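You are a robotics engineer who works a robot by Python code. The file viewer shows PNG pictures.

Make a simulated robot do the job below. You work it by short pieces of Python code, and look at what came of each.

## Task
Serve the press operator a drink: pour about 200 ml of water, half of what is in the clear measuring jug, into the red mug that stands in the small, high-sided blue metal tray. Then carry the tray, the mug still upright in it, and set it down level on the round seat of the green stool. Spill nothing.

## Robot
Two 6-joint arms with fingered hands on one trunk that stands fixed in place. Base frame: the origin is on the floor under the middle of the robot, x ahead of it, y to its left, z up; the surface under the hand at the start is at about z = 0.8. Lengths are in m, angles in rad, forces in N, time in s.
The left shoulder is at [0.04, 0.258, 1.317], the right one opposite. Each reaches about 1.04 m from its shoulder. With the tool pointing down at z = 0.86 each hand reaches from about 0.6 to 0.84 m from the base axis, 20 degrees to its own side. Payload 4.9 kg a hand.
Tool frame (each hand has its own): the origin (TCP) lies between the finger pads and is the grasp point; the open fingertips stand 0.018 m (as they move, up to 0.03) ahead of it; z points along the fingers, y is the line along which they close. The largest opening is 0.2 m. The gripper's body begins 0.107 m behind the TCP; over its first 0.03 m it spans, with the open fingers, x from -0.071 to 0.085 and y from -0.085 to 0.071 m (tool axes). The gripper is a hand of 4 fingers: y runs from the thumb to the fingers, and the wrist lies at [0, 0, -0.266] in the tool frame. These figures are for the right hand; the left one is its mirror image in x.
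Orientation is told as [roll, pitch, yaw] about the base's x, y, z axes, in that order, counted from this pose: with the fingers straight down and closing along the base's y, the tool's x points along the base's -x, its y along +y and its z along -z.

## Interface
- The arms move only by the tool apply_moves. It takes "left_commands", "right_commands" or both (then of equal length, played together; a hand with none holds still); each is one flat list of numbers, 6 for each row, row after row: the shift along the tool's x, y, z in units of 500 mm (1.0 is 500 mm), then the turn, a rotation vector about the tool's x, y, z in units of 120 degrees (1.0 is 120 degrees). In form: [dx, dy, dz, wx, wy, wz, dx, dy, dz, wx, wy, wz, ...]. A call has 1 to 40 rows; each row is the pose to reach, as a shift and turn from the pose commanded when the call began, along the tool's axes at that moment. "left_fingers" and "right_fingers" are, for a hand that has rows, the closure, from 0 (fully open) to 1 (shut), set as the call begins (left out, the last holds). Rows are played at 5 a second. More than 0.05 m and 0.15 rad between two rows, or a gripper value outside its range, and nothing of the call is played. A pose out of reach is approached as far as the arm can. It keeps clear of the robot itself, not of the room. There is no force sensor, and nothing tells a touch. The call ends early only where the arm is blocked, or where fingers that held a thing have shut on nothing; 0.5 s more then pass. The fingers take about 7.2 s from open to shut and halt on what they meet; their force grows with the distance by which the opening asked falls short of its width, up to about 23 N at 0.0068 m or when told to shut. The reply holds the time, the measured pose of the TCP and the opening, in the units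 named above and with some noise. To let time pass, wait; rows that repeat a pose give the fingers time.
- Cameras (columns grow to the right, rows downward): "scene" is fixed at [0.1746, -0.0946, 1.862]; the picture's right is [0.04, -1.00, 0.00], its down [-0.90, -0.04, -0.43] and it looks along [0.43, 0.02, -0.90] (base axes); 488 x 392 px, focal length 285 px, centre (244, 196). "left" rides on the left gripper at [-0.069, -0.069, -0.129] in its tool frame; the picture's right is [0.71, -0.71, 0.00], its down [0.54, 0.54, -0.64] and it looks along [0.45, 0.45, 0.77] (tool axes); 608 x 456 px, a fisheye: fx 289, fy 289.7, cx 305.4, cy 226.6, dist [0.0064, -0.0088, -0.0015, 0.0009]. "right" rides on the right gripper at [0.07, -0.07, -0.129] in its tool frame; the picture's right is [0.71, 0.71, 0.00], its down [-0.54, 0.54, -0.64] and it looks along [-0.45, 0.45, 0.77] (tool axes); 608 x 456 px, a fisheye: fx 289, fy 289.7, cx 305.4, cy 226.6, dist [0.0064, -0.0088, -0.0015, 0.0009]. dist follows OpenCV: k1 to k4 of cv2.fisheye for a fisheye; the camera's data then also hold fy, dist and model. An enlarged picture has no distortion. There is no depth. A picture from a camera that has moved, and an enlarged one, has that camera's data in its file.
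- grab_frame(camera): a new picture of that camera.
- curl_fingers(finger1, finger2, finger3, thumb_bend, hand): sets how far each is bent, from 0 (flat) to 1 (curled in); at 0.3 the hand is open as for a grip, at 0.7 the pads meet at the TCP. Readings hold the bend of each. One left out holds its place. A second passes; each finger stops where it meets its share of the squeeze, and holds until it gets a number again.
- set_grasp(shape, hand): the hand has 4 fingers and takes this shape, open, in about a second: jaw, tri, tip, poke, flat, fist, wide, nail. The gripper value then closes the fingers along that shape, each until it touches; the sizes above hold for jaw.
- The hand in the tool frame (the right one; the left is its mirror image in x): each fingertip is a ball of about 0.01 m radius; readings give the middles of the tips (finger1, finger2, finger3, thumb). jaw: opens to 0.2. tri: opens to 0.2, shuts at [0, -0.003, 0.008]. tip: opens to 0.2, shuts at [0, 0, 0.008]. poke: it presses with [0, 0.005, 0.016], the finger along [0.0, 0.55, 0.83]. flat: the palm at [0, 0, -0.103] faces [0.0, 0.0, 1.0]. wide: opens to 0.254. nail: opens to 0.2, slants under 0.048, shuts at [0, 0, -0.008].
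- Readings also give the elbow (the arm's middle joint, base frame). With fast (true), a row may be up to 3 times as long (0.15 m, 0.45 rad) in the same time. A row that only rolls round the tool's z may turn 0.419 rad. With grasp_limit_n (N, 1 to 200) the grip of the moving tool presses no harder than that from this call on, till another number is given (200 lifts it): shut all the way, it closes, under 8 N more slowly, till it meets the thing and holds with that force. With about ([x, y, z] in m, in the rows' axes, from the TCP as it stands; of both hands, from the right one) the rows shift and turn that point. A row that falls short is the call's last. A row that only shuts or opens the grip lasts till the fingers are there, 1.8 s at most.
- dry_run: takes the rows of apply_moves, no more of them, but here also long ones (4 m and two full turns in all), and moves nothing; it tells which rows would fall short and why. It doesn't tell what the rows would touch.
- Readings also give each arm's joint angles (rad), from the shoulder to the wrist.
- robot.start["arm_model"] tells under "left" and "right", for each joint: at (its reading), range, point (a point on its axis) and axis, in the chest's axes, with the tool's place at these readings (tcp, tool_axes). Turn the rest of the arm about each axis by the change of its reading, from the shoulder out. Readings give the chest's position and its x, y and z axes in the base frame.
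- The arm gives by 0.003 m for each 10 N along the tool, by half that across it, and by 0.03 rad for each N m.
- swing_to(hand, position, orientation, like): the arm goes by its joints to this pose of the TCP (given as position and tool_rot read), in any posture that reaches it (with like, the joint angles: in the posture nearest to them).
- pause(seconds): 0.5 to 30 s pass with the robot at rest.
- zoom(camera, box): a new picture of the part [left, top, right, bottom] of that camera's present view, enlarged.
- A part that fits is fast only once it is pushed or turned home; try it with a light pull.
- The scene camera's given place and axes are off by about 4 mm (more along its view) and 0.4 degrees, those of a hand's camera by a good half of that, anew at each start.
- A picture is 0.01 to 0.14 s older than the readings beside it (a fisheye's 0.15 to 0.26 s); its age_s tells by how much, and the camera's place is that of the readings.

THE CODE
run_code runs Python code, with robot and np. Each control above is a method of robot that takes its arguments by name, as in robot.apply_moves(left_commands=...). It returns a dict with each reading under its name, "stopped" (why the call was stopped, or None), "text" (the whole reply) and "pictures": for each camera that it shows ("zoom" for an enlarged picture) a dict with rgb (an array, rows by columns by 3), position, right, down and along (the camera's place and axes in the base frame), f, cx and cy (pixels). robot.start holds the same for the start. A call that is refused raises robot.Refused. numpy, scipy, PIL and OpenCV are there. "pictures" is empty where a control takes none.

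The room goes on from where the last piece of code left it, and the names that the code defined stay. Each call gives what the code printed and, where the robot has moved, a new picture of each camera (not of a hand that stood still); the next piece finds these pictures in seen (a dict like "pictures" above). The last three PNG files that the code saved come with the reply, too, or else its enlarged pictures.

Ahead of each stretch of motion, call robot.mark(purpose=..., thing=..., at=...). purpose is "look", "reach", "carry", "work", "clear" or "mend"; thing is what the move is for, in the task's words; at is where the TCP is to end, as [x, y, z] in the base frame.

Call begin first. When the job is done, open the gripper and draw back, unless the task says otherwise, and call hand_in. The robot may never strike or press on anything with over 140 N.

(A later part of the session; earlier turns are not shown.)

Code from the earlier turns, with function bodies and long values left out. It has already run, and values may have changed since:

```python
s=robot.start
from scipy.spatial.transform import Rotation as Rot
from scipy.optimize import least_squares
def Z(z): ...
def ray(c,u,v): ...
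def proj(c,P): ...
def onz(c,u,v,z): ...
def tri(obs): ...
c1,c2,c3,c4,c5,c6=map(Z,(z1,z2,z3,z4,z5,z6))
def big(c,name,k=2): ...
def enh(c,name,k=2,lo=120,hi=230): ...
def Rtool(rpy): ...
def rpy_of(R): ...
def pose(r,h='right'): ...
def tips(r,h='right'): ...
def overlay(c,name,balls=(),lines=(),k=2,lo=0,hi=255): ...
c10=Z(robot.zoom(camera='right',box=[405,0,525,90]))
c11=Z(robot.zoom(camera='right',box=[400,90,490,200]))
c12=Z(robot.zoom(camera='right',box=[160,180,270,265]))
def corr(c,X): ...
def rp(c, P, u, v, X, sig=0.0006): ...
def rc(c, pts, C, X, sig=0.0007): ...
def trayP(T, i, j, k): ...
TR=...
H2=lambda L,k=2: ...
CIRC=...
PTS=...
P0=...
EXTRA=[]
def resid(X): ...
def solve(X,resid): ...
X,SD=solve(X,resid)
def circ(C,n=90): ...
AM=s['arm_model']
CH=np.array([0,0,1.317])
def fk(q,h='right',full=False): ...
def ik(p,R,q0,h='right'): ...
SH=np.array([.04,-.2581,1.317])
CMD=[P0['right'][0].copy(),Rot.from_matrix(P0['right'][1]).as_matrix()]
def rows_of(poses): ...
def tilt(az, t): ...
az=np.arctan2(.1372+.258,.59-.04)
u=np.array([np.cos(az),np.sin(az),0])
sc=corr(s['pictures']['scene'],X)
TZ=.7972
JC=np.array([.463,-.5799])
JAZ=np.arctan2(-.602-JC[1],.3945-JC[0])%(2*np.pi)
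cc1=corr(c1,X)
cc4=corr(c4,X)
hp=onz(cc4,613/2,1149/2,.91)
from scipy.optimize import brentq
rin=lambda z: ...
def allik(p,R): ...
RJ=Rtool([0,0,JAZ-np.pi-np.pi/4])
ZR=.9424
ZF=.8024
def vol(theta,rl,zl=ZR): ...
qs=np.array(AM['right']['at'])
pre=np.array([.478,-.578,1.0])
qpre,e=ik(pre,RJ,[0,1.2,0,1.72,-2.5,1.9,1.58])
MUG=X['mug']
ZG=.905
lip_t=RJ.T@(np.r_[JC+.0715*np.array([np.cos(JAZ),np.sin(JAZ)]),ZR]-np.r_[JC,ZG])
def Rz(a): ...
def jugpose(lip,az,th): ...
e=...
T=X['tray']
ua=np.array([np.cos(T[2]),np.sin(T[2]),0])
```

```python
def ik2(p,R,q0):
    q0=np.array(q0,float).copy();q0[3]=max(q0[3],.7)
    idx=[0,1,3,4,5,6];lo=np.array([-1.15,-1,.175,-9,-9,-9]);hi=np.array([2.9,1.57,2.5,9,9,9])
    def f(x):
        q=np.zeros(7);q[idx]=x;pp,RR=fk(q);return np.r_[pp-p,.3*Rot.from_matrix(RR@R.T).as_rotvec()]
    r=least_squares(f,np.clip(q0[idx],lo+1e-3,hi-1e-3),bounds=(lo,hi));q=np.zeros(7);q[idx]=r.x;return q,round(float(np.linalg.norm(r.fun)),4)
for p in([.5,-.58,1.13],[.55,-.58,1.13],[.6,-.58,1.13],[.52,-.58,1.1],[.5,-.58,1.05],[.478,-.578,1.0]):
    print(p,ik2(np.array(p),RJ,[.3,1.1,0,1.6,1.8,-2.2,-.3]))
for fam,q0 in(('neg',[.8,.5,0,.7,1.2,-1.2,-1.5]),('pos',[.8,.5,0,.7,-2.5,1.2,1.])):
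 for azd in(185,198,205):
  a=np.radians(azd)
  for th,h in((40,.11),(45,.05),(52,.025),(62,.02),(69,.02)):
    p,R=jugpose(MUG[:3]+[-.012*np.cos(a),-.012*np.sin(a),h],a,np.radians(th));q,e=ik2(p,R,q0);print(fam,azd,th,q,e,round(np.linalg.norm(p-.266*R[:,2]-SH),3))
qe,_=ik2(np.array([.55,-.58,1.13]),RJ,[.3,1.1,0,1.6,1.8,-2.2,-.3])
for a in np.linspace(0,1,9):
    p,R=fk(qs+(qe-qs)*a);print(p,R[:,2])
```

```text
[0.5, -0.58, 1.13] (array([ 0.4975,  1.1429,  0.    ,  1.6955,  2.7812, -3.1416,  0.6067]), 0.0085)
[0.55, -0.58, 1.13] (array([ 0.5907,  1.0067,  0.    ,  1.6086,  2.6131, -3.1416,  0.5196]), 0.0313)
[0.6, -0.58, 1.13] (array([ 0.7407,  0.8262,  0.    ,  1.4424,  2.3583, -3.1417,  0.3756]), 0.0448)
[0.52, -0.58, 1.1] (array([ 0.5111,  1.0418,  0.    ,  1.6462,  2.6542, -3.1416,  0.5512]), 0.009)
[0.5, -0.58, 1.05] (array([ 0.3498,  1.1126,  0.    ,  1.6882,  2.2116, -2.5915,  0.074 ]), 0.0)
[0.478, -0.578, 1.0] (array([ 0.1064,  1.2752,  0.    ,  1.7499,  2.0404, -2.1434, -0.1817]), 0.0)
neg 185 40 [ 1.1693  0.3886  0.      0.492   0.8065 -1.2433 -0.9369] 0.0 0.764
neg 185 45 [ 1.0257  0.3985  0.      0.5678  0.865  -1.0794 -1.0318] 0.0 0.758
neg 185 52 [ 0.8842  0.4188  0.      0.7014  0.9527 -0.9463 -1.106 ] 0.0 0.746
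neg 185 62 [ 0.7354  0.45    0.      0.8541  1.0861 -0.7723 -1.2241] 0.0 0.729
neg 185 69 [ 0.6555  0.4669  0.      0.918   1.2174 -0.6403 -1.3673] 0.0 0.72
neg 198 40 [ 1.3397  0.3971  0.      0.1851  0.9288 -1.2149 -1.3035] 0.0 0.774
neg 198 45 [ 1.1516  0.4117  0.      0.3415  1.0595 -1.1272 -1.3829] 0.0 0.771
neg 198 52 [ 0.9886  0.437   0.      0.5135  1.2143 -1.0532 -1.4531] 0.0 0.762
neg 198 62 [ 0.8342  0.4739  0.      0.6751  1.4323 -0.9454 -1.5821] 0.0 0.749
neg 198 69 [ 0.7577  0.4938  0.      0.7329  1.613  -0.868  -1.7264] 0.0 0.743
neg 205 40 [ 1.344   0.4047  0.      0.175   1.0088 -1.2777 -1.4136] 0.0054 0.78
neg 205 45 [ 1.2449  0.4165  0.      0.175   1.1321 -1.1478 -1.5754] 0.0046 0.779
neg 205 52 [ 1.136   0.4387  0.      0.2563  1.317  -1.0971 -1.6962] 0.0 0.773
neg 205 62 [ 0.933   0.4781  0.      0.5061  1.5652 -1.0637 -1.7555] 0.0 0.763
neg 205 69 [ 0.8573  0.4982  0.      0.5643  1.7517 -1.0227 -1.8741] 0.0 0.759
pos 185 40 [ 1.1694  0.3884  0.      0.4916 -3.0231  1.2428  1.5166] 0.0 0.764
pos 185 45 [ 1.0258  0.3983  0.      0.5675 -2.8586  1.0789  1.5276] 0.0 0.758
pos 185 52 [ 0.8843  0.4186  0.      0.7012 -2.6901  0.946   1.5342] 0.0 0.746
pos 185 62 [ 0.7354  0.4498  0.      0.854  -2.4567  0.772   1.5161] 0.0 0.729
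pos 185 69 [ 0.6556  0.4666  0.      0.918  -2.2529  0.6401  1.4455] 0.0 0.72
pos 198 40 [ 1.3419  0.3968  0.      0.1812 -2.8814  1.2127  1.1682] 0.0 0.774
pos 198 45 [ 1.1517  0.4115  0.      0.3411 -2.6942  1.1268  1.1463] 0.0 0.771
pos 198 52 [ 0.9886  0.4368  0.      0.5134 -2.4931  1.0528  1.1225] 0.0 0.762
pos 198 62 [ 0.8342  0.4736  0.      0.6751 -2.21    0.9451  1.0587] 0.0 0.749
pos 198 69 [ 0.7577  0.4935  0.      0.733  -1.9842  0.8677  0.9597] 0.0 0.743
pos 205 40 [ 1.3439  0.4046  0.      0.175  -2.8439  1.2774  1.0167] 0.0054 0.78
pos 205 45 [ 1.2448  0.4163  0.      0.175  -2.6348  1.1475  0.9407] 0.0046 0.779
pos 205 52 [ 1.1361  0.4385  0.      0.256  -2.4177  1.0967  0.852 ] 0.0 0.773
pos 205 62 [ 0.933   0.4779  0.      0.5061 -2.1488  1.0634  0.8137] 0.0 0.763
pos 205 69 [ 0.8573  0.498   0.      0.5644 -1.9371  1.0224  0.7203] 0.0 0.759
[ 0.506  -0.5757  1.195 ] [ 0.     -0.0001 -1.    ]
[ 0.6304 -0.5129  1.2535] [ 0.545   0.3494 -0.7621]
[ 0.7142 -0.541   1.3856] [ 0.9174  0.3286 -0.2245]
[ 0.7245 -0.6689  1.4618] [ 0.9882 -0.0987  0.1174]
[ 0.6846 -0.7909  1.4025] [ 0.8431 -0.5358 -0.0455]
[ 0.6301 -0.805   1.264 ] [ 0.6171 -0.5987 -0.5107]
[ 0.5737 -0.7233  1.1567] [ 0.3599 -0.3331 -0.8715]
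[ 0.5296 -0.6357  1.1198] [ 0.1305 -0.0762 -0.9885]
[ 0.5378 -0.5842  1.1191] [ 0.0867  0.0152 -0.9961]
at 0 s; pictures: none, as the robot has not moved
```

```python
bot_t=np.array([0,0,ZG-TZ])
def jugB(B,az,th):
    R=tilt(az+np.pi,th)@Rz(az-JAZ)@RJ;return np.array(B)-R@bot_t,R
QP=[.6,.7,0,1.,-2.6,1.4,1.2]
def chk(p,R,q0=QP):
    q,e=ik2(p,R,q0);return q,e,round(np.linalg.norm(p-.266*R[:,2]-SH),3)
for B,th in(([.48,-.58,.83],0),([.56,-.58,.87],10),([.66,-.57,.92],25),([.76,-.55,.95],38),([.85,-.52,.955],44),([.91,-.49,.93],46),([.95,-.47,.89],48)):
    for azd in(198,210,222): print(B,th,azd,chk(*jugB(B,np.radians(azd),np.radians(th))))
def traypose(C,yaw,tau,al,lat=.0,h=.035):
    R=tilt(yaw,np.radians(tau))@Rtool([0,0,yaw]);a=np.array([np.cos(yaw),np.sin(yaw),0]);l=np.array([-a[1],a[0],0])
    return np.array(C)+[0,0,h]+al*a+lat*l-.018*R[:,2],R
print()
for tau,al in((35,-.021),(38,-.024)):
  for C,yd in(([.828,-.5485,TZ],16),([.828,-.5485,TZ+.03],16),([.80,-.556,TZ+.06],16),([.80,-.556,TZ+.06],25),([.73,-.5,TZ+.06],45),([.68,-.3,TZ+.06],70),([.62,-.1,TZ+.03],75),([.6,.05,.65],70),([.59,.1,.5],65),([.59,.1,.445],60),([.58,.1,.445],60),([.57,.11,.445],60),([.56,.12,.445],65)):
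    print(tau,C,yd,chk(*traypose(C,np.radians(yd),tau,al)))
```

```text
[0.48, -0.58, 0.83] 0 198 (array([ 0.0671,  1.1534,  0.    ,  1.7054, -2.687 ,  2.0883,  1.4556]), 0.0, np.float64(0.557))
[0.48, -0.58, 0.83] 0 210 (array([ 0.0672,  1.1533,  0.    ,  1.7054, -2.687 ,  2.0883,  1.2461]), 0.0, np.float64(0.557))
[0.48, -0.58, 0.83] 0 222 (array([ 0.0672,  1.1533,  0.    ,  1.7054, -2.6871,  2.0883,  1.0367]), 0.0, np.float64(0.557))
[0.56, -0.58, 0.87] 10 198 (array([ 0.2096,  1.1029,  0.    ,  1.6278, -2.6472,  2.0063,  1.436 ]), 0.0, np.float64(0.577))
[0.56, -0.58, 0.87] 10 210 (array([ 0.2442,  1.0808,  0.    ,  1.5816, -2.6621,  2.0512,  1.1676]), 0.0, np.float64(0.589))
[0.56, -0.58, 0.87] 10 222 (array([ 0.2927,  1.0451,  0.    ,  1.5293, -2.7157,  2.1245,  0.88  ]), 0.0, np.float64(0.602))
[0.66, -0.57, 0.92] 25 198 (array([ 0.3077,  1.0686,  0.    ,  1.5567, -2.4811,  1.7538,  1.5008]), 0.0, np.float64(0.595))
[0.66, -0.57, 0.92] 25 210 (array([ 0.3997,  1.0165,  0.    ,  1.4344, -2.5062,  1.8685,  1.154 ]), 0.0, np.float64(0.624))
[0.66, -0.57, 0.92] 25 222 (array([ 0.5252,  0.9436,  0.    ,  1.2878, -2.6227,  2.0341,  0.7785]), 0.0, np.float64(0.656))
[0.76, -0.55, 0.95] 38 198 (array([ 0.439 ,  0.9157,  0.    ,  1.4394, -2.4672,  1.5704,  1.4818]), 0.0, np.float64(0.623))
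[0.76, -0.55, 0.95] 38 210 (array([ 0.5708,  0.8709,  0.    ,  1.2439, -2.456 ,  1.7145,  1.0927]), 0.0, np.float64(0.665))
[0.76, -0.55, 0.95] 38 222 (array([ 0.7663,  0.7997,  0.    ,  0.9812, -2.5858,  1.9131,  0.67  ]), 0.0, np.float64(0.711))
[0.85, -0.52, 0.955] 44 198 (array([ 0.634 ,  0.6967,  0.    ,  1.2407, -2.6107,  1.508 ,  1.3917]), 0.0, np.float64(0.665))
[0.85, -0.52, 0.955] 44 210 (array([ 0.7889,  0.6832,  0.    ,  0.9851, -2.5575,  1.6284,  0.9987]), 0.0, np.float64(0.71))
[0.85, -0.52, 0.955] 44 222 (array([ 1.0838,  0.6366,  0.    ,  0.532 , -2.6676,  1.7569,  0.5428]), 0.0, np.float64(0.761))
[0.91, -0.49, 0.93] 46 198 (array([ 0.7578,  0.5488,  0.    ,  1.0373, -2.6831,  1.3958,  1.3384]), 0.0, np.float64(0.702))
[0.91, -0.49, 0.93] 46 210 (array([ 0.9512,  0.5533,  0.    ,  0.707 , -2.6007,  1.4869,  0.9276]), 0.0, np.float64(0.746))
[0.91, -0.49, 0.93] 46 222 (array([ 1.2745,  0.5419,  0.    ,  0.175 , -2.6339,  1.4968,  0.507 ]), 0.0178, np.float64(0.797))
[0.95, -0.47, 0.89] 48 198 (array([ 0.8358,  0.4619,  0.    ,  0.822 , -2.643 ,  1.2213,  1.2813]), 0.0, np.float64(0.733))
[0.95, -0.47, 0.89] 48 210 (array([ 1.2106,  0.4701,  0.    ,  0.175 , -2.5166,  1.2253,  0.7447]), 0.0021, np.float64(0.776))
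[0.95, -0.47, 0.89] 48 222 (array([ 1.2145,  0.4936,  0.    ,  0.175 , -2.5187,  1.3384,  0.5416]), 0.0418, np.float64(0.827))

35 [0.828, -0.5485, 0.7972] 16 (array([ 0.7555,  0.5147,  0.    ,  0.7247, -2.7209,  1.2726,  0.4528]), 0.0, np.float64(0.744))
35 [0.828, -0.5485, 0.8272] 16 (array([ 0.7459,  0.5328,  0.    ,  0.8094, -2.7541,  1.3487,  0.478 ]), 0.0, np.float64(0.734))
35 [0.8, -0.556, 0.8572] 16 (array([ 0.6409,  0.6059,  0.    ,  1.0115, -2.7309,  1.4481,  0.5296]), 0.0, np.float64(0.706))
35 [0.8, -0.556, 0.8572] 25 (array([ 0.7321,  0.6078,  0.    ,  0.8598, -2.6821,  1.5038,  0.2661]), 0.0, np.float64(0.728))
35 [0.73, -0.5, 0.8572] 45 (array([ 0.5808,  0.6712,  0.    ,  1.0551, -2.5769,  1.7316, -0.0548]), 0.0, np.float64(0.699))
35 [0.68, -0.3, 0.8572] 70 (array([ 0.5038,  0.4474,  0.    ,  1.3402, -2.8367,  2.0621, -0.3289]), 0.0, np.float64(0.645))
35 [0.62, -0.1, 0.8272] 75 (array([ 0.3296,  0.0505,  0.    ,  1.6275, -3.2487,  2.1646, -0.3208]), 0.0, np.float64(0.577))
35 [0.6, 0.05, 0.65] 70 (array([ 0.1991, -0.2697,  0.    ,  1.3071, -3.2782,  1.5334, -0.1305]), 0.0, np.float64(0.652))
35 [0.59, 0.1, 0.5] 65 (array([ 0.3511, -0.2752,  0.    ,  0.6712, -2.9799,  0.8944,  0.0068]), 0.0, np.float64(0.749))
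35 [0.59, 0.1, 0.445] 60 (array([ 0.5527, -0.26  ,  0.    ,  0.175 , -2.6288,  0.5102, -0.0517]), 0.0099, np.float64(0.784))
35 [0.58, 0.1, 0.445] 60 (array([ 0.5434, -0.2607,  0.    ,  0.175 , -2.6181,  0.5082, -0.0648]), 0.0044, np.float64(0.778))
35 [0.57, 0.11, 0.445] 60 (array([ 0.533 , -0.2744,  0.    ,  0.175 , -2.6278,  0.4932, -0.0513]), 0.0015, np.float64(0.775))
35 [0.56, 0.12, 0.445] 65 (array([ 0.5367, -0.2775,  0.    ,  0.175 , -2.6477,  0.5486, -0.1302]), 0.0044, np.float64(0.778))
38 [0.828, -0.5485, 0.7972] 16 (array([ 0.6957,  0.5344,  0.    ,  0.7852, -2.6349,  1.2282,  0.4597]), 0.0, np.float64(0.737))
38 [0.828, -0.5485, 0.8272] 16 (array([ 0.6875,  0.5543,  0.    ,  0.8662, -2.6674,  1.2984,  0.4908]), 0.0, np.float64(0.727))
38 [0.8, -0.556, 0.8572] 16 (array([ 0.5857,  0.6314,  0.    ,  1.0563, -2.6387,  1.3809,  0.5521]), 0.0, np.float64(0.699))
38 [0.8, -0.556, 0.8572] 25 (array([ 0.6813,  0.6319,  0.    ,  0.899 , -2.5836,  1.4519,  0.275 ]), 0.0, np.float64(0.723))
38 [0.73, -0.5, 0.8572] 45 (array([ 0.5507,  0.6945,  0.    ,  1.0563, -2.4756,  1.6819, -0.0583]), 0.0, np.float64(0.699))
38 [0.68, -0.3, 0.8572] 70 (array([ 0.4882,  0.4735,  0.    ,  1.3263, -2.7356,  2.0131, -0.3215]), 0.0, np.float64(0.648))
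38 [0.62, -0.1, 0.8272] 75 (array([ 0.3128,  0.0881,  0.    ,  1.6252, -3.1291,  2.1042, -0.2877]), 0.0, np.float64(0.578))
38 [0.6, 0.05, 0.65] 70 (array([ 0.1839, -0.2422,  0.    ,  1.3127, -3.1863,  1.5072, -0.1493]), 0.0, np.float64(0.651))
38 [0.59, 0.1, 0.5] 65 (array([ 0.3341, -0.256 ,  0.    ,  0.6791, -2.8729,  0.8821, -0.0719]), 0.0, np.float64(0.749))
38 [0.59, 0.1, 0.445] 60 (array([ 0.5389, -0.2433,  0.    ,  0.175 , -2.4655,  0.5124, -0.2096]), 0.0093, np.float64(0.783))
38 [0.58, 0.1, 0.445] 60 (array([ 0.5292, -0.2437,  0.    ,  0.175 , -2.4514,  0.5115, -0.2271]), 0.0039, np.float64(0.778))
38 [0.57, 0.11, 0.445] 60 (array([ 0.5187, -0.2572,  0.    ,  0.175 , -2.4539,  0.4961, -0.221 ]), 0.0009, np.float64(0.774))
38 [0.56, 0.12, 0.445] 65 (array([ 0.5237, -0.2596,  0.    ,  0.175 , -2.4949,  0.5556, -0.2796]), 0.0042, np.float64(0.778))
at 0 s; pictures: none, as the robot has not moved
```

```python
pre=np.array([.479,-.578,1.005])
qpre,e=ik(pre,RJ,qpre);print(qpre,e)
robot.mark(purpose='reach',thing='clear measuring jug',at=[float(JC[0]),float(JC[1]),ZG])
r=robot.swing_to(hand='right',position=pre.tolist(),orientation=rpy_of(RJ).tolist(),like=qpre.tolist())
print(r['text'])
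CMD=[pre.copy(),RJ.copy()]
def zm(cam,box):
    c=Z(robot.zoom(camera=cam,box=[float(b) for b in box]));c['cam']=cam;return c
def gf(cam):
    c=robot.grab_frame(camera=cam)['pictures'][cam];c['cam']=cam;return c
```

```text
[ 0.1218  1.2698  0.      1.7486 -2.6038  2.1682  1.4591] 2.4792664322179616e-12
t: 3.5
left_position: [0.4453, 0.4052, 1.195]
left_tool_rot: [-0.001, -0.001, 0.002]
left_gripper_width: 0.1997
left_shape: jaw
left_bend: [0.3, 0.3, 0.3, 0.3]
left_fingertips: [[-0.1107, 0.0, 0.0078], [0.0003, 0.1094, 0.008], [0.1094, -0.0002, 0.0082], [-0.0005, -0.1098, 0.0083]]
left_joint angles: [-0.031, 2.386, 0.0, 2.061, -1.232, 1.41, -1.618]
left_elbow: [0.0809, 0.5148, 1.5892]
right_position: [0.4801, -0.5781, 1.0038]
right_tool_rot: [-0.003, 0.001, -0.469]
right_gripper_width: 0.1999
right_shape: jaw
right_bend: [0.3, 0.3, 0.3, 0.3]
right_fingertips: [[0.1087, -0.0003, 0.0077], [-0.0004, 0.1088, 0.0078], [-0.1086, 0.0002, 0.0085], [0.0005, -0.1107, 0.0088]]
right_joint angles: [-0.337, 1.881, 0.0, 1.749, -1.73, 1.405, 1.824]
right_elbow: [0.109, -0.6145, 1.4138]
chest position: [-0.0003, -0.0003, 1.3169]
chest axes: [[1.0, 0.0, -0.0001], [0.0, 1.0, -0.0002], [0.0001, 0.0002, 1.0]]
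at 3 s; pictures: scene, right
```

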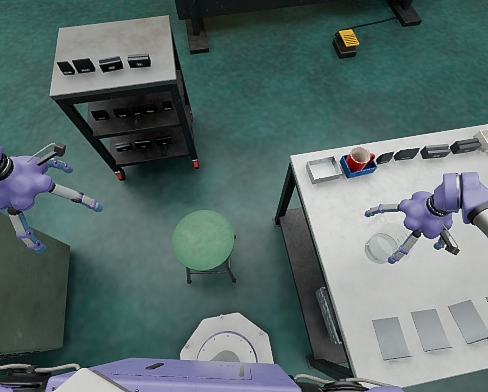

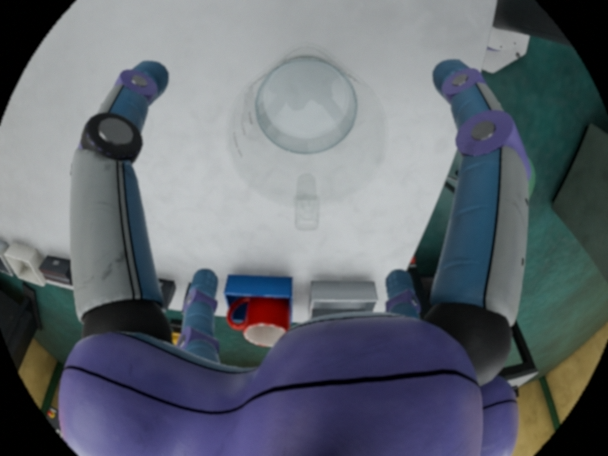

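```python
rA=r
def dry(poses,tag=''):
    t=robot.dry_run(right_commands=rows_of(poses))['text'];print(tag,t.split('\nright fingertips')[0])
dry([(np.r_[JC,ZG],RJ)],'grasp')
a=np.radians(198)
dry([jugpose(MUG[:3]+[-.012*np.cos(a),-.012*np.sin(a),.025],a,np.radians(62))],'pour')
dry([jugB([.85,-.52,.955],a,np.radians(44))],'over')
dry([jugB([.95,-.47,.89],a,np.radians(48))],'over2')
dry([traypose([.828,-.5485,TZ],T[2],35,-.021)],'tray35')
dry([traypose([.828,-.5485,TZ],T[2],28,-.012)],'tray28')
dry([traypose([.55,.09,.445],np.radians(55),35,-.021)],'stool')
dry([traypose([.55,.09,.445],np.radians(36),30,-.015)],'stool')
for p in([.6,-.3,.86],[.7,-.3,.86],[.55,-.2,.86],[.5,-.3,.86],[.5,-.4,.9],[.6,-.3,.92],[.6,-.3,.96],[.6,-.3,1.0]):
    dry([(np.array(p),RJ)],str(p)+str(chk(np.array(p),RJ)[0]))
```

```text
grasp every row is in reach
pour right hand would fall short: row 1 (row 1: joint 1, 2 at its end (1 is at the shoulder); short by 0.094 m and 0.244 rad; another posture of the arm reaches the last pose)
over every row is in reach
over2 right hand would fall short: row 1 (row 1: joint 2 at its end (1 is at the shoulder); short by 0.094 m and 0.192 rad; another posture of the arm reaches the last pose)
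tray35 right hand would fall short: row 1 (row 1: joint 1 at its end (1 is at the shoulder); short by 0.097 m and 0.262 rad; another posture of the arm reaches the last pose)
tray28 right hand would fall short: row 1 (row 1: joint 1, 2 at its end (1 is at the shoulder); short by 0.114 m and 0.279 rad; another posture of the arm reaches the last pose)
stool right hand would fall short: row 1 (row 1: joint 2 at its end (1 is at the shoulder); short by 0.554 m and 1.03 rad; no clear posture reaches the last pose from here)
stool right hand would fall short: row 1 (row 1: joint 2 at its end (1 is at the shoulder); short by 0.582 m and 0.855 rad; no clear posture reaches the last pose from here)
[0.6, -0.3, 0.86][ 0.4273  0.103   0.      1.5646 -4.1397  2.644   0.9426] right hand would fall short: row 1 (row 1: joint 2 at its end (1 is at the shoulder); short by 0.17 m and 0.0 rad; another posture of the arm reaches the last pose)
[0.7, -0.3, 0.86][ 0.7093  0.0729  0.      1.1182 -3.9317  2.3095  1.1639] right hand would fall short: row 1 (row 1: joint 2 at its end (1 is at the shoulder); short by 0.23 m and 0.0 rad; another posture of the arm reaches the last pose)
[0.55, -0.2, 0.86][ 0.3007 -0.172   0.      1.739  -4.5406  2.7739  0.7971] right hand would fall short: row 1 (row 1: joint 2 at its end (1 is at the shoulder); short by 0.232 m and 0.0 rad; no clear posture reaches the last pose from here; it does with the tool turned by [0.227, -0.122, 0.0] rad about the base axes)
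[0.5, -0.3, 0.86][ 0.1772  0.1547  0.      1.9073 -4.3593  2.9616  0.7101] right hand would fall short: row 1 (row 1: joint 2 at its end (1 is at the shoulder); short by 0.117 m and 0.0 rad; no clear posture reaches the last pose from here; it does with the tool turned by [0.244, 0.087, 0.0] rad about the base axes)
[0.5, -0.4, 0.9][ 0.2006  0.5344  0.      1.8914 -3.7803  2.7944  0.9918] right hand would fall short: row 1 (row 1: joint 2 at its end (1 is at the shoulder); short by 0.012 m and 0.0 rad; another posture of the arm reaches the last pose)
[0.6, -0.3, 0.92][ 0.4812  0.1139  0.      1.631  -4.5918  3.1414  0.4828] right hand would fall short: row 1 (row 1: joint 2 at its end (1 is at the shoulder); short by 0.154 m and 0.0 rad; no clear posture reaches the last pose from here; it does with the tool turned by [0.227, -0.122, 0.0] rad about the base axes)
[0.6, -0.3, 0.96][ 0.4989  0.1352  0.      1.6704 -4.5537  3.1413  0.4976] right hand would fall short: row 1 (row 1: joint 2 at its end (1 is at the shoulder); short by 0.148 m and 0.0 rad; no clear posture reaches the last pose from here; it does with the tool turned by [0.227, -0.122, 0.0] rad about the base axes)
[0.6, -0.3, 1.0][ 0.5181  0.1714  0.      1.7103 -4.4868  3.1414  0.5243] right hand would fall short: row 1 (row 1: joint 2 at its end (1 is at the shoulder); short by 0.143 m and 0.0 rad; no clear posture reaches the last pose from here; it does with the tool turned by [0.471, -0.244, 0.0] rad about the base axes)
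at 3 s; pictures: scene
```

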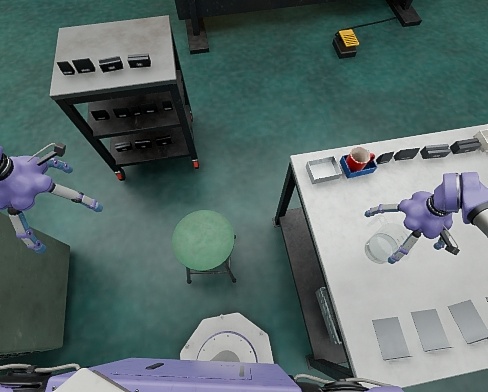

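```python
def short(poses):
    t=robot.dry_run(right_commands=rows_of(poses))['text'].split('\nright fingertips')[0]
    return t[t.find('rad;')+4:] if 'rad;' in t else t
for q1,q4 in((.3,.5),(.7,.6)):
  for q2 in(.1,0,-.1,-.15,-.2,-.25,-.3,-.38):
    q=[q1,q2,0,q4,0.3,-.6,-1.8];p,R=fk(q);print(q1,q2,p,R[:,2],short([(p,R)]))
```

```text
0.3 0.1 [ 0.5182 -0.339   0.4182] [ 0.283  -0.0276 -0.9587]  another posture of the arm reaches the last pose)
0.3 0 [ 0.5191 -0.2388  0.4153] [ 0.2824  0.0723 -0.9566]  another posture of the arm reaches the last pose)
0.3 -0.1 [ 0.517  -0.1387  0.4219] [ 0.2788  0.1715 -0.9449]  another posture of the arm reaches the last pose)
0.3 -0.15 [ 0.5149 -0.0891  0.4288] [ 0.2759  0.2205 -0.9356]  another posture of the arm reaches the last pose)
0.3 -0.2 [ 0.512  -0.0399  0.438 ] [ 0.2723  0.269  -0.9239]  no clear posture reaches the last pose from here)
0.3 -0.25 [0.5085 0.0088 0.4496] [ 0.2679  0.3168 -0.9099]  no clear posture reaches the last pose from here)
0.3 -0.3 [0.5042 0.0568 0.4635] [ 0.2629  0.3638 -0.8936]  no clear posture reaches the last pose from here)
0.3 -0.38 [0.4958 0.1319 0.4905] [ 0.2534  0.4371 -0.863 ]  no clear posture reaches the last pose from here)
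0.7 0.1 [ 0.8658 -0.3371  0.7298] [ 0.7079 -0.0273 -0.7058]  another posture of the arm reaches the last pose)
0.7 0 [ 0.8677 -0.2388  0.7275] [ 0.7064  0.0723 -0.7041]  another posture of the arm reaches the last pose)
0.7 -0.1 [ 0.8633 -0.1406  0.7328] [ 0.6986  0.1711 -0.6948]  another posture of the arm reaches the last pose)
0.7 -0.15 [ 0.8587 -0.0919  0.7382] [ 0.6923  0.22   -0.6873]  another posture of the arm reaches the last pose)
0.7 -0.2 [ 0.8526 -0.0437  0.7455] [ 0.6844  0.2683 -0.678 ]  another posture of the arm reaches the last pose)
0.7 -0.25 [0.8449 0.0041 0.7546] [ 0.675   0.3159 -0.6668]  another posture of the arm reaches the last pose)
0.7 -0.3 [0.8357 0.0512 0.7655] [ 0.6641  0.3627 -0.6538]  no clear posture reaches the last pose from here)
0.7 -0.38 [0.8178 0.1249 0.7867] [ 0.6435  0.4357 -0.6294]  no clear posture reaches the last pose from here)
at 3 s; pictures: scene
```

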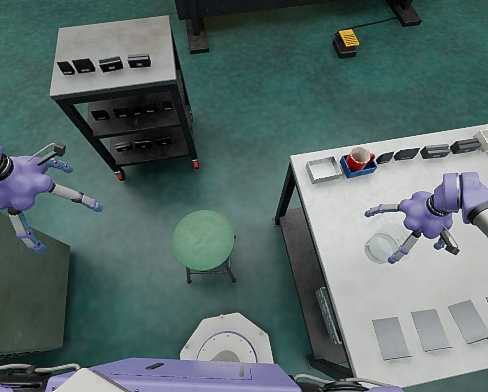

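```python
print('in table',short([(np.array([.6,-.4,.7]),RJ)]))
a=np.radians(198)
tail=[(np.r_[JC,.94],RJ),(np.r_[JC,ZG],RJ),jugB([.56,-.58,.87],a,np.radians(10)),jugB([.85,-.52,.955],a,np.radians(44)),jugpose(MUG[:3]+[-.012*np.cos(a),-.012*np.sin(a),.025],a,np.radians(62))]
for x in(.47,.466,.463,.46,.455,.45):
    dry([(np.array([x,-.58,.995]),RJ)]+tail,str(x))
import inspect
print([m for m in dir(robot) if not m.startswith('_')]); print(robot.swing_to.__doc__)
```

```text
in table  another posture of the arm reaches the last pose)
0.47 right hand would fall short: row 6 (row 6: joint 1, 2 at its end (1 is at the shoulder); short by 0.081 m and 0.175 rad; another posture of the arm reaches the last pose)
0.466 right hand would fall short: row 6 (row 6: joint 1, 2 at its end (1 is at the shoulder); short by 0.081 m and 0.175 rad; another posture of the arm reaches the last pose)
0.463 every row is in reach
0.46 right hand would fall short: row 1 (row 1: the arm can't take that pose from this posture; short by 0.006 m and 0.0 rad; another posture of the arm reaches the last pose)
0.455 right hand would fall short: row 1, 2 (row 1: the arm can't take that pose from this posture; short by 0.011 m and 0.0 rad; another posture of the arm reaches the last pose)
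0.45 right hand would fall short: row 1, 2 (row 1: the arm can't take that pose from this posture; short by 0.016 m and 0.0 rad; another posture of the arm reaches the last pose)
['Refused', 'start']
None
at 3 s; pictures: scene
```

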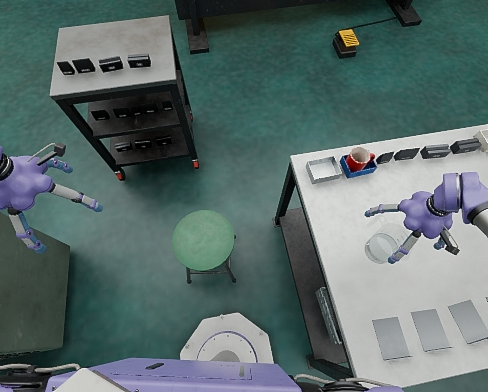

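```python
c14=zm('right',[220,40,395,235]);c15=zm('right',[215,262,310,352]);c16=zm('scene',[350,170,470,275])
enh(c14,'a.png',2,120,190);big(c15,'b.png',2)
def trayL(T):
    L=[np.array([trayP(T,i,j,k) for i,j in((-1,-1),(-1,1),(1,1),(1,-1),(-1,-1))]) for k in(0,1)];return L
overlay(corr(c14,X),'a.png',lines=[circ(X['rim'])[::1],circ(X['wat'])],lo=120,hi=190)
overlay(corr(c15,X),'b.png',lines=trayL(X['tray'])+[circ(X['mug'])])
overlay(corr(c16,X),'c.png',[(P,.01) for P in tips(rA)])
```

```text
at 3 s; pictures: a.png, b.png, c.png
```

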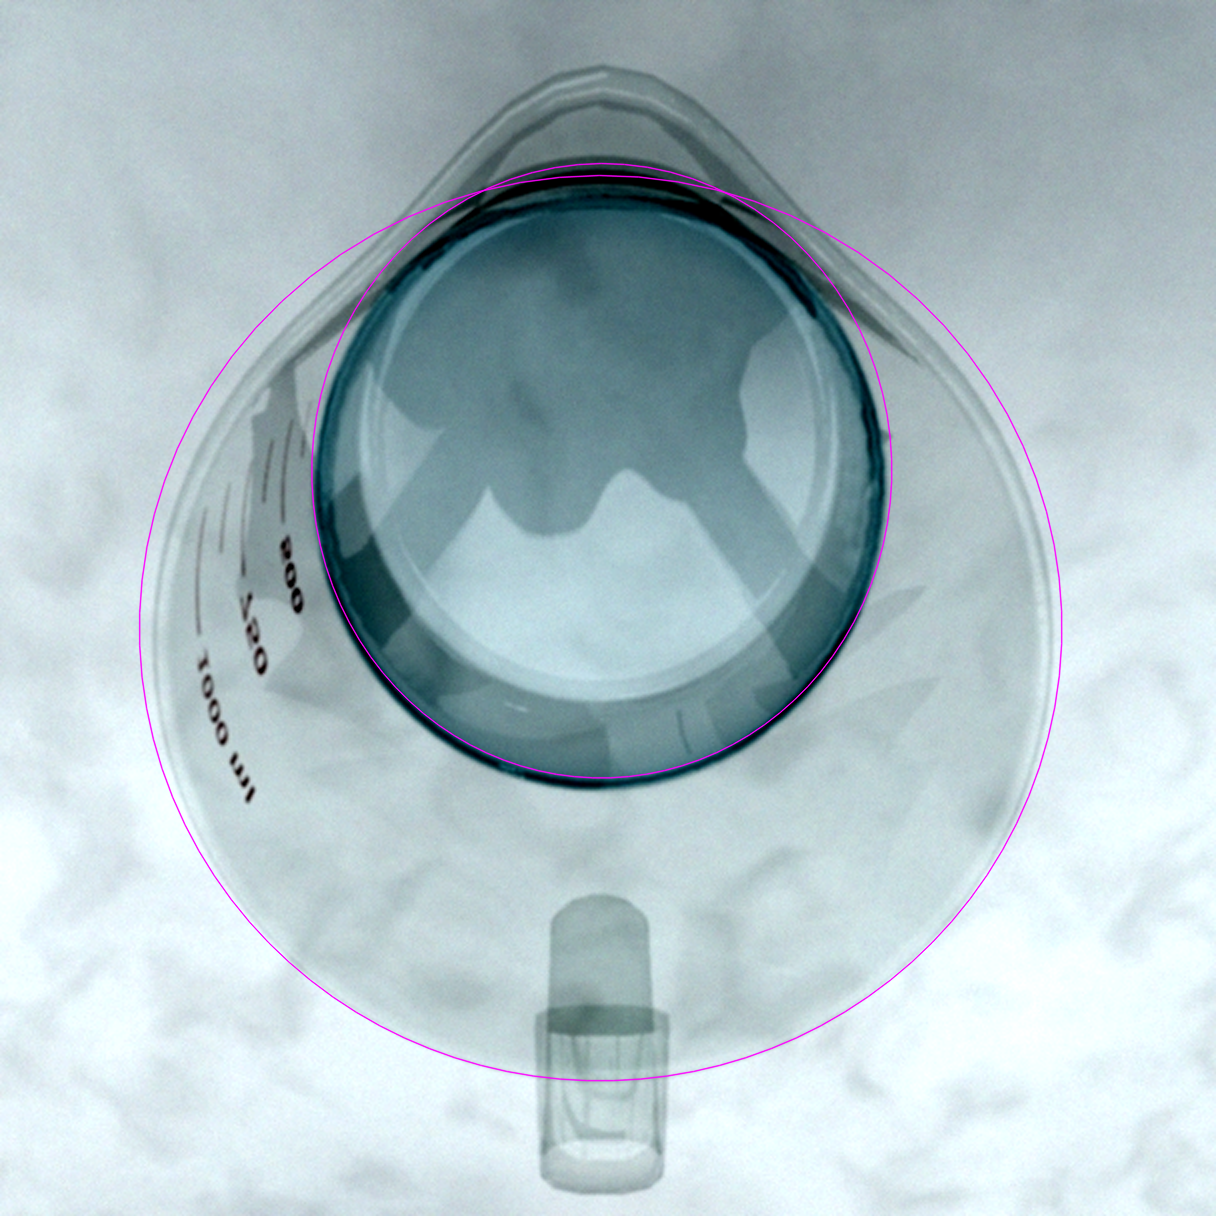

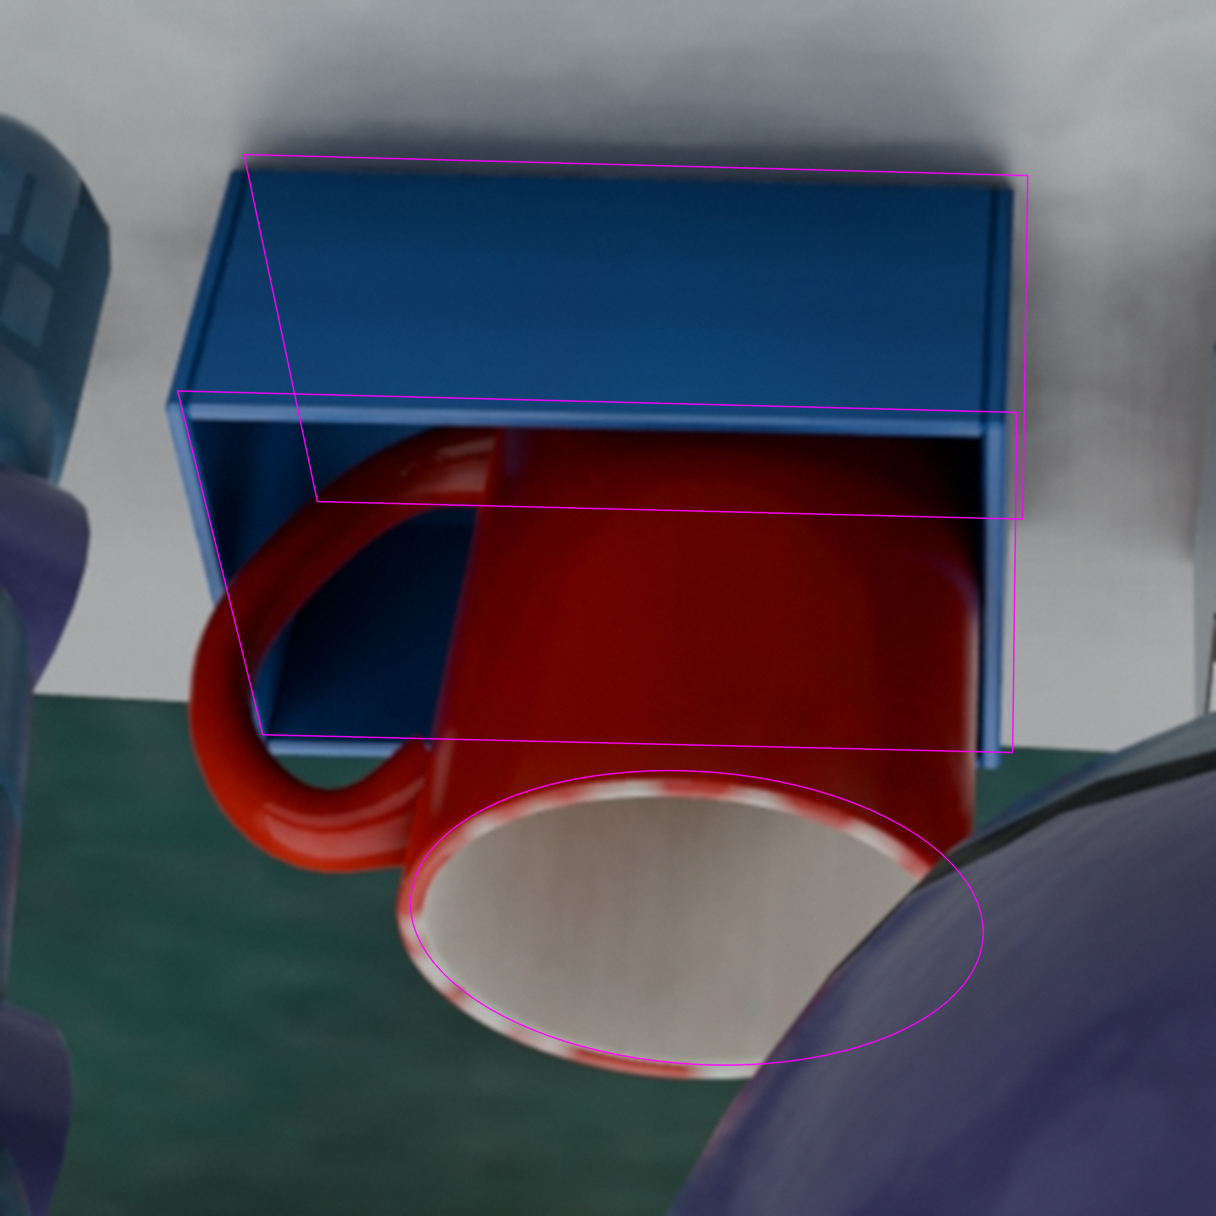

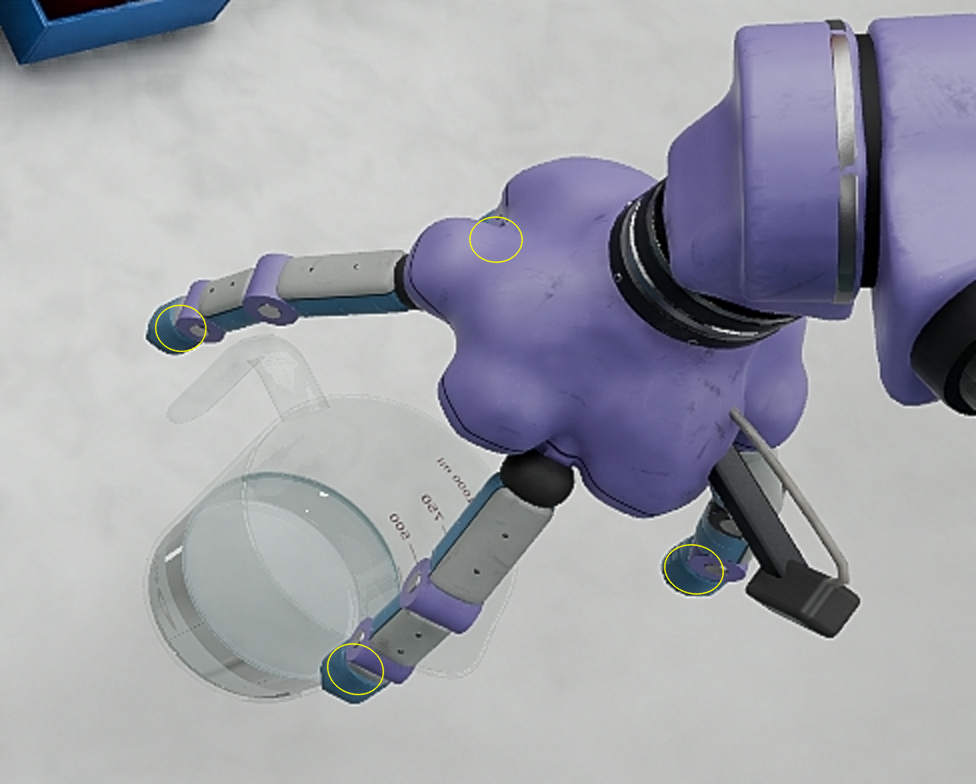

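```python
def corr(c,X):
    e=X['e_'+c['cam']]
    if 'pid' in c and c['pid'] in X: e=e+X[c['pid']]
    if 'M' not in c:
        U,_,Vt=np.linalg.svd(np.c_[c['right'],c['down'],c['along']]);c['M']=U@Vt
    M=c['M'];M2=M@Rot.from_rotvec(e[3:]).as_matrix()
    d=dict(c);d['position']=np.array(c['position'])+M@e[:3];d['right'],d['down'],d['along']=M2.T
    return d
def addpose(pid,cs):
    for c in cs:c['pid']=pid
    X[pid]=np.zeros(6);EXTRA.append(lambda X,pid=pid:X[pid]/np.array([.0008]*3+[.0025]*3))
addpose('p0',[c4,c5,c10,c11,c12]);addpose('p1',[c14,c15])
TR+=[(c15,u_/2,v_/2,k) for u_,v_,k in[(233,169,(-1,-1,0)),(1014,189,(-1,1,0)),(167,400,(-1,-1,1)),(1006,419,(-1,1,1)),(1000,768,(1,1,1))]]
CIRC+=[(c15,H2([(397,910),(425,848),(500,803),(580,783),(660,778),(780,790),(880,828),(420,975),(500,1033),(600,1067),(720,1079)]),'mug'),
 (c14,H2([(152,630),(163,530),(163,730),(200,830),(260,920),(340,990),(860,990),(940,920),(1005,820),(1040,720),(1051,620),(1040,520)]),'rim'),
 (c14,H2([(313,490),(335,375),(400,275),(800,280),(860,365),(886,480),(865,605),(800,705),(700,772),(595,790),(480,766),(390,700),(335,605)]),'wat')]
PTS['spout'].append((c14,604/2,65/2))
rA_p=pose(rA)
def fs2(X):
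    out=[]
    for u_,v_,rd,sd,n in[(268,311,(0,1),(1,0),'pip'),(198,331,(0,1),(1,0),'dip'),(415,583,(1,0),(0,1),'pip'),(361,636,(1,0),(0,1),'dip'),(716,568,(0,-1),(1,0),'dip')]:
        q=X[n];Pt=np.r_[q[0]*np.array(rd)+q[1]*np.array(sd),q[2]];out.append(rp(c16,rA_p[0]+rA_p[1]@Pt,u_/2,v_/2,X,.0015))
    return np.concatenate(out)
EXTRA.append(fs2)
X,SD=solve(X,resid)
for k in X: print(k,X[k],SD[k])
```

```text
rms 0.6673942076323025 max 3.1991004844944206
e_scene [-0.0026  0.0031  0.003  -0.005   0.0003  0.0096] [0.0012 0.0012 0.0021 0.0007 0.0011 0.0005]
e_right [ 0.0012  0.0016 -0.0015  0.0038  0.0006 -0.0016] [0.0009 0.0016 0.0021 0.0029 0.0027 0.0022]
e_left [ 0.0013 -0.0009  0.0006  0.0011  0.0036  0.0021] [0.0012 0.0015 0.0018 0.0011 0.0018 0.0017]
scr [0.1435 0.1368] [0.0005 0.0053]
tray [ 0.8292 -0.5491  0.2787  0.0894  0.1199  0.7949  0.0437] [0.0013 0.0009 0.003  0.0005 0.0005 0.003  0.0005]
mug [ 0.8252 -0.5318  0.893   0.0399] [0.0012 0.0008 0.0027 0.0002]
rim [ 0.4629 -0.5802  0.9401  0.0604] [0.0006 0.0006 0.0025 0.0002]
wat [ 0.4628 -0.5799  0.8503  0.0519] [0.0006 0.0007 0.0026 0.0002]
stool [0.5902 0.1371 0.4435 0.16  ] [0.0014 0.0006 0.004  0.0004]
pip [ 0.0933  0.0113 -0.0541] [0.0004 0.0007 0.0025]
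dip [ 0.1065  0.01   -0.0145] [0.0004 0.0005 0.0024]
g1 [ 0.77   -0.4691  0.8376] [0.0019 0.001  0.0035]
g2 [ 0.8556 -0.445   0.8382] [0.0022 0.001  0.0035]
d1 [ 0.8435 -0.6447  0.7949] [0.0017 0.0013 0.0031]
d2 [ 0.8571 -0.6924  0.795 ] [0.0018 0.0015 0.0031]
d3 [ 0.8698 -0.6894  0.8615] [0.0032 0.0016 0.0043]
d4 [ 0.8657 -0.6379  0.7949] [0.0018 0.0013 0.0031]
e1 [ 0.8659 -0.7236  0.7949] [0.0019 0.0016 0.0031]
e2 [ 0.8917 -0.8008  0.8612] [0.0041 0.0026 0.005 ]
spout [ 0.3943 -0.6023  0.9449] [0.0005 0.0006 0.0031]
p0 [ 0.0004 -0.0006  0.0011 -0.0015 -0.0022  0.0005] [0.0007 0.001  0.0015 0.0028 0.0026 0.0019]
p1 [-0.0002  0.0013 -0.0021  0.008   0.0029 -0.0012] [0.0007 0.0012 0.0016 0.0035 0.0027 0.0021]
at 3 s; pictures: none, as the robot has not moved
```

```python
from scipy.interpolate import CubicSpline,PchipInterpolator
TZ=X['tray'][5];ZR=X['rim'][2];JC=X['rim'][:2].copy();ZG=.903;MUG=X['mug'].copy()
def desc(x0):
    return [(np.array([x,y,z]),RJ) for x,y,z in[(.475,-.5785,1.003),(.469,-.5795,.999),(x0,-.580,.993),(x0-.002,-.580,.984),(x0-.001,-.580,.971),(.4625,-.5801,.955),(.4629,-.5802,.938),(.4629,-.5802,.923),(.4629,-.5802,.912),(.4629,-.5802,.905),(.4629,-.5802,ZG)]]
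for x0 in(.466,.465,.464,.463,.462,.461,.46):
    dry(desc(x0)+tail[2:],str(x0))
```

```text
0.466 right hand would fall short: row 14 (row 14: joint 1, 2 at its end (1 is at the shoulder); short by 0.081 m and 0.175 rad; another posture of the arm reaches the last pose)
0.465 every row is in reach
0.464 every row is in reach
0.463 right hand would fall short: row 4 (row 4: the arm can't take that pose from this posture; short by 0.01 m and 0.0 rad; another posture of the arm reaches the last pose)
0.462 right hand would fall short: row 4 (row 4: the arm can't take that pose from this posture; short by 0.009 m and 0.0 rad; another posture of the arm reaches the last pose)
0.461 right hand would fall short: row 3, 4 (row 3: the arm can't take that pose from this posture; short by 0.004 m and 0.0 rad; another posture of the arm reaches the last pose)
0.46 right hand would fall short: row 3, 4, 5 (row 3: the arm can't take that pose from this posture; short by 0.006 m and 0.0 rad; another posture of the arm reaches the last pose)
at 3 s; pictures: scene
```

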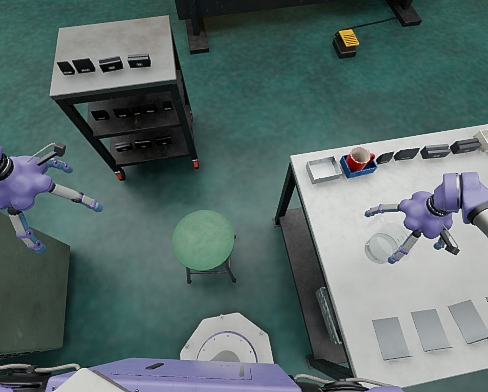

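```python
def show(r):
    p,R=pose(r)
    print('t',r['t'],'stopped',r['stopped'],'p',p,'err',(p-CMD[0])*1000,'roterr',Rot.from_matrix(R@CMD[1].T).as_rotvec(),'\n q',r['right_joint angles'],'w',r['right_gripper_width'],'bend',r['right_bend'],'\n tips',r['right_fingertips'])
def go(poses,**kw):
    global CMD
    r=robot.apply_moves(right_commands=rows_of(poses),**kw)
    CMD=[poses[-1][0].copy(),poses[-1][1].copy()];show(r)
    if r['stopped'] or 'short' in r['text']: print(r['text'])
    return r
D=desc(.4643);dry(D+tail[2:])
r=go(D[:6],right_fingers=.15)
if not r['stopped'] and r['right_joint angles'][1]<1.52 and 'short' not in r['text']:
    r=go(D[6:],right_fingers=.3)
```

```text
every row is in reach
t 4.7 stopped None p [ 0.4655 -0.5786  0.9902] err [ 3.   1.5 35.2] roterr [ 0.0018 -0.0009 -0.0047] 
 q [-0.178, 1.618, 0.0, 1.784, -2.063, 1.662, 1.765] w 0.1642 bend [0.39, 0.39, 0.39, 0.37] 
 tips [[0.0876, -0.0002, 0.0093], [0.0002, 0.0882, 0.0089], [-0.088, -0.0008, 0.0083], [0.0008, -0.0911, 0.0091]]
t: 4.7
left_position: [0.4451, 0.4047, 1.1952]
left_tool_rot: [-0.001, -0.001, 0.002]
left_gripper_width: 0.1997
left_shape: jaw
left_bend: [0.3, 0.3, 0.3, 0.3]
left_fingertips: [[-0.1107, 0.0, 0.0078], [0.0003, 0.1094, 0.008], [0.1094, -0.0002, 0.0082], [-0.0005, -0.1098, 0.0083]]
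left_joint angles: [-0.031, 2.386, 0.0, 2.061, -1.232, 1.41, -1.618]
left_elbow: [0.0809, 0.5148, 1.5892]
right_position: [0.4655, -0.5786, 0.9902]
right_tool_rot: [0.002, 0.0, -0.478]
right_gripper_width: 0.1642
right_shape: jaw
right_bend: [0.39, 0.39, 0.39, 0.37]
right_fingertips: [[0.0876, -0.0002, 0.0093], [0.0002, 0.0882, 0.0089], [-0.088, -0.0008, 0.0083], [0.0008, -0.0911, 0.0091]]
right_joint angles: [-0.178, 1.618, 0.0, 1.784, -2.063, 1.662, 1.765]
right_elbow: [0.0772, -0.6331, 1.3273]
right hand out of reach, approached as far as the arm can: row 4 (row 4: the arm can't take that pose from this posture; short by 0.007 m and 0.0 rad)
right joints allow a turn about the tool's z of: [1.222, -4.712]
chest position: [-0.0004, -0.0007, 1.3169]
chest axes: [[1.0, 0.0, 0.0], [0.0, 1.0, 0.0002], [0.0, -0.0002, 1.0]]
at 5 s; pictures: scene, right
```

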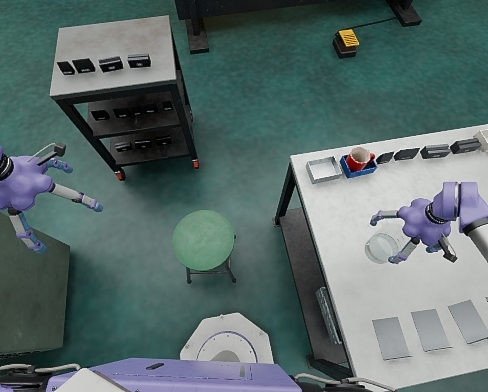

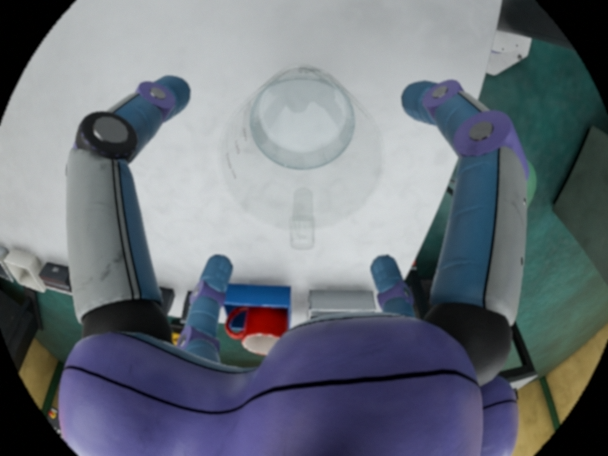

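```python
import re,ast
def cmd_est(r):
    global CMD
    # commanded pose from dry-run fingertip places (long levers for the angles)
    tp=np.array(r['right_fingertips']);A=[];B=[]
    for d in([0,0,0],[.6003,0,0],[-.6007,0,0],[0,.6002,0],[0,-.6005,0],[0,0,.6004],[0,0,-.6001]):
        t=robot.dry_run(right_commands=[v/.5 for v in d]+[0,0,0])['text']
        w=np.array(ast.literal_eval(re.search(r'\(base frame\): (\[\[.*?\]\])',t).group(1)));A.append(tp+d);B.append(w)
    A=np.vstack(A);B=np.vstack(B);R=Rot.align_vectors(B-B.mean(0),A-A.mean(0))[0].as_matrix()
    CMD=[B.mean(0)-R@A.mean(0),R];print('cmd',CMD[0],rpy_of(R))
cmd_est(r)
def desc2(x0,y0,z0):
    return [(np.array([x,y,z]),RJ) for x,y,z in[(x0,y0,z0),((x0+.4629)/2,-.580,.971),(.4629,-.5801,.955),(.4629,-.5802,.938),(.4629,-.5802,.923),(.4629,-.5802,.912),(.4629,-.5802,.905),(.4629,-.5802,ZG)]]
for x0 in(.468,.466,.465,.464,.463):
    for y0 in(-.578,-.58,-.583):
        dry(desc2(x0,y0,.984)+tail[2:],str((x0,y0)))
```

```text
cmd [ 0.4649 -0.579   0.9904] [ 0.0008  0.0009 -0.4745]
(0.468, -0.578) every row is in reach
(0.468, -0.58) every row is in reach
(0.468, -0.583) every row is in reach
(0.466, -0.578) every row is in reach
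(0.466, -0.58) every row is in reach
(0.466, -0.583) every row is in reach
(0.465, -0.578) every row is in reach
(0.465, -0.58) every row is in reach
(0.465, -0.583) every row is in reach
(0.464, -0.578) every row is in reach
(0.464, -0.58) every row is in reach
(0.464, -0.583) every row is in reach
(0.463, -0.578) every row is in reach
(0.463, -0.58) every row is in reach
(0.463, -0.583) every row is in reach
at 5 s; pictures: scene
```

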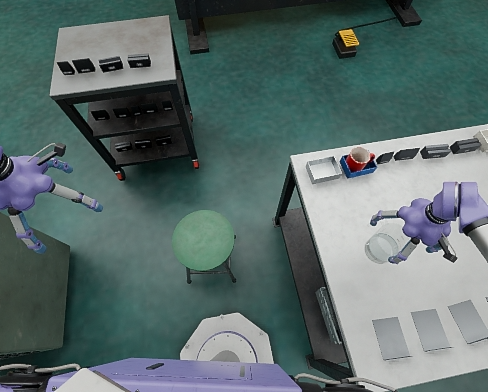

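```python
D=desc2(.4645,-.58,.984)
r=go(D[:3],right_fingers=.25)
if not r['stopped'] and r['right_joint angles'][1]<1.52 and 'short' not in r['text']:
    r=go(D[3:],right_fingers=.3)
```

```text
t 5.8 stopped None p [ 0.4614 -0.5816  0.9542] err [-1.5 -1.5 -0.8] roterr [-0.0031  0.0027 -0.0027] 
 q [-0.36, 1.751, 0.0, 1.766, -1.868, 1.403, 1.854] w 0.1488 bend [0.41, 0.41, 0.41, 0.39] 
 tips [[0.0822, 0.0003, 0.0083], [0.0003, 0.0829, 0.0089], [-0.081, -0.0001, 0.0076], [-0.0007, -0.0839, 0.0089]]
at 6 s; pictures: scene, right
```

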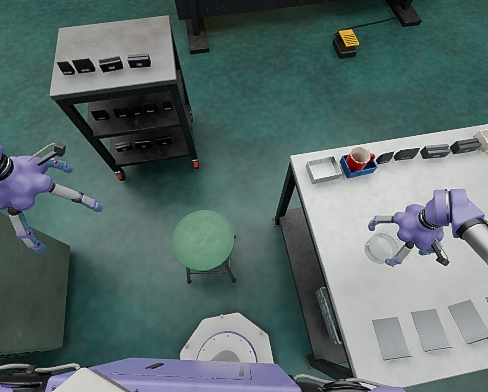

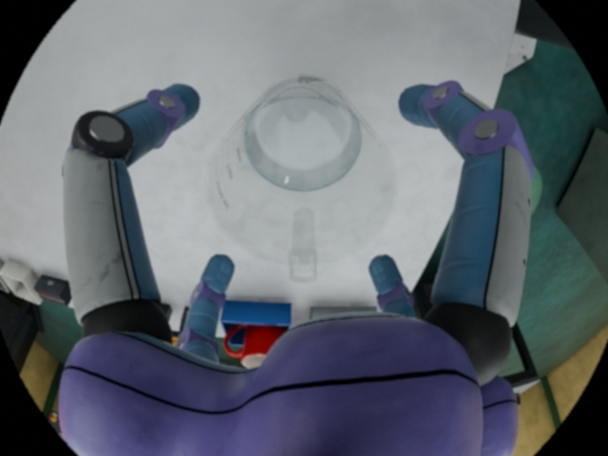

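```python
qn,_=ik(*CMD,r['right_joint angles']);qd,e=ik(*CMD,[-.1,1.3,0,1.76,-2.4,1.9,1.6]);print(qn,qd,e)
for a_ in np.linspace(0,1,5):
    p,R=fk(qn+(qd-qn)*a_);print(p,rpy_of(R))
print(fk(r['right_joint angles'])[0],rpy_of(fk(r['right_joint angles'])[1]))
dry(D[3:]+tail[2:])
```

```text
[-0.3656  1.7587  0.      1.7668 -1.8559  1.3905  1.8576] [-0.082   1.3826  0.      1.7667 -2.3568  1.8492  1.6511] 4.048860191425064e-13
[ 0.4629 -0.5801  0.955 ] [ 0.     -0.     -0.4733]
[ 0.4592 -0.5859  0.956 ] [-0.0059 -0.0006 -0.4668]
[ 0.4579 -0.588   0.956 ] [-0.0084 -0.001  -0.4648]
[ 0.4591 -0.5861  0.9554] [-0.0067 -0.0009 -0.4671]
[ 0.4629 -0.5801  0.955 ] [-0.      0.     -0.4733]
[ 0.4619 -0.5814  0.9551] [-0.003   0.0014 -0.4749]
 right hand would fall short: row 8 (row 8: joint 1, 2 at its end (1 is at the shoulder); short by 0.083 m and 0.175 rad; another posture of the arm reaches the last pose)
at 6 s; pictures: scene
```

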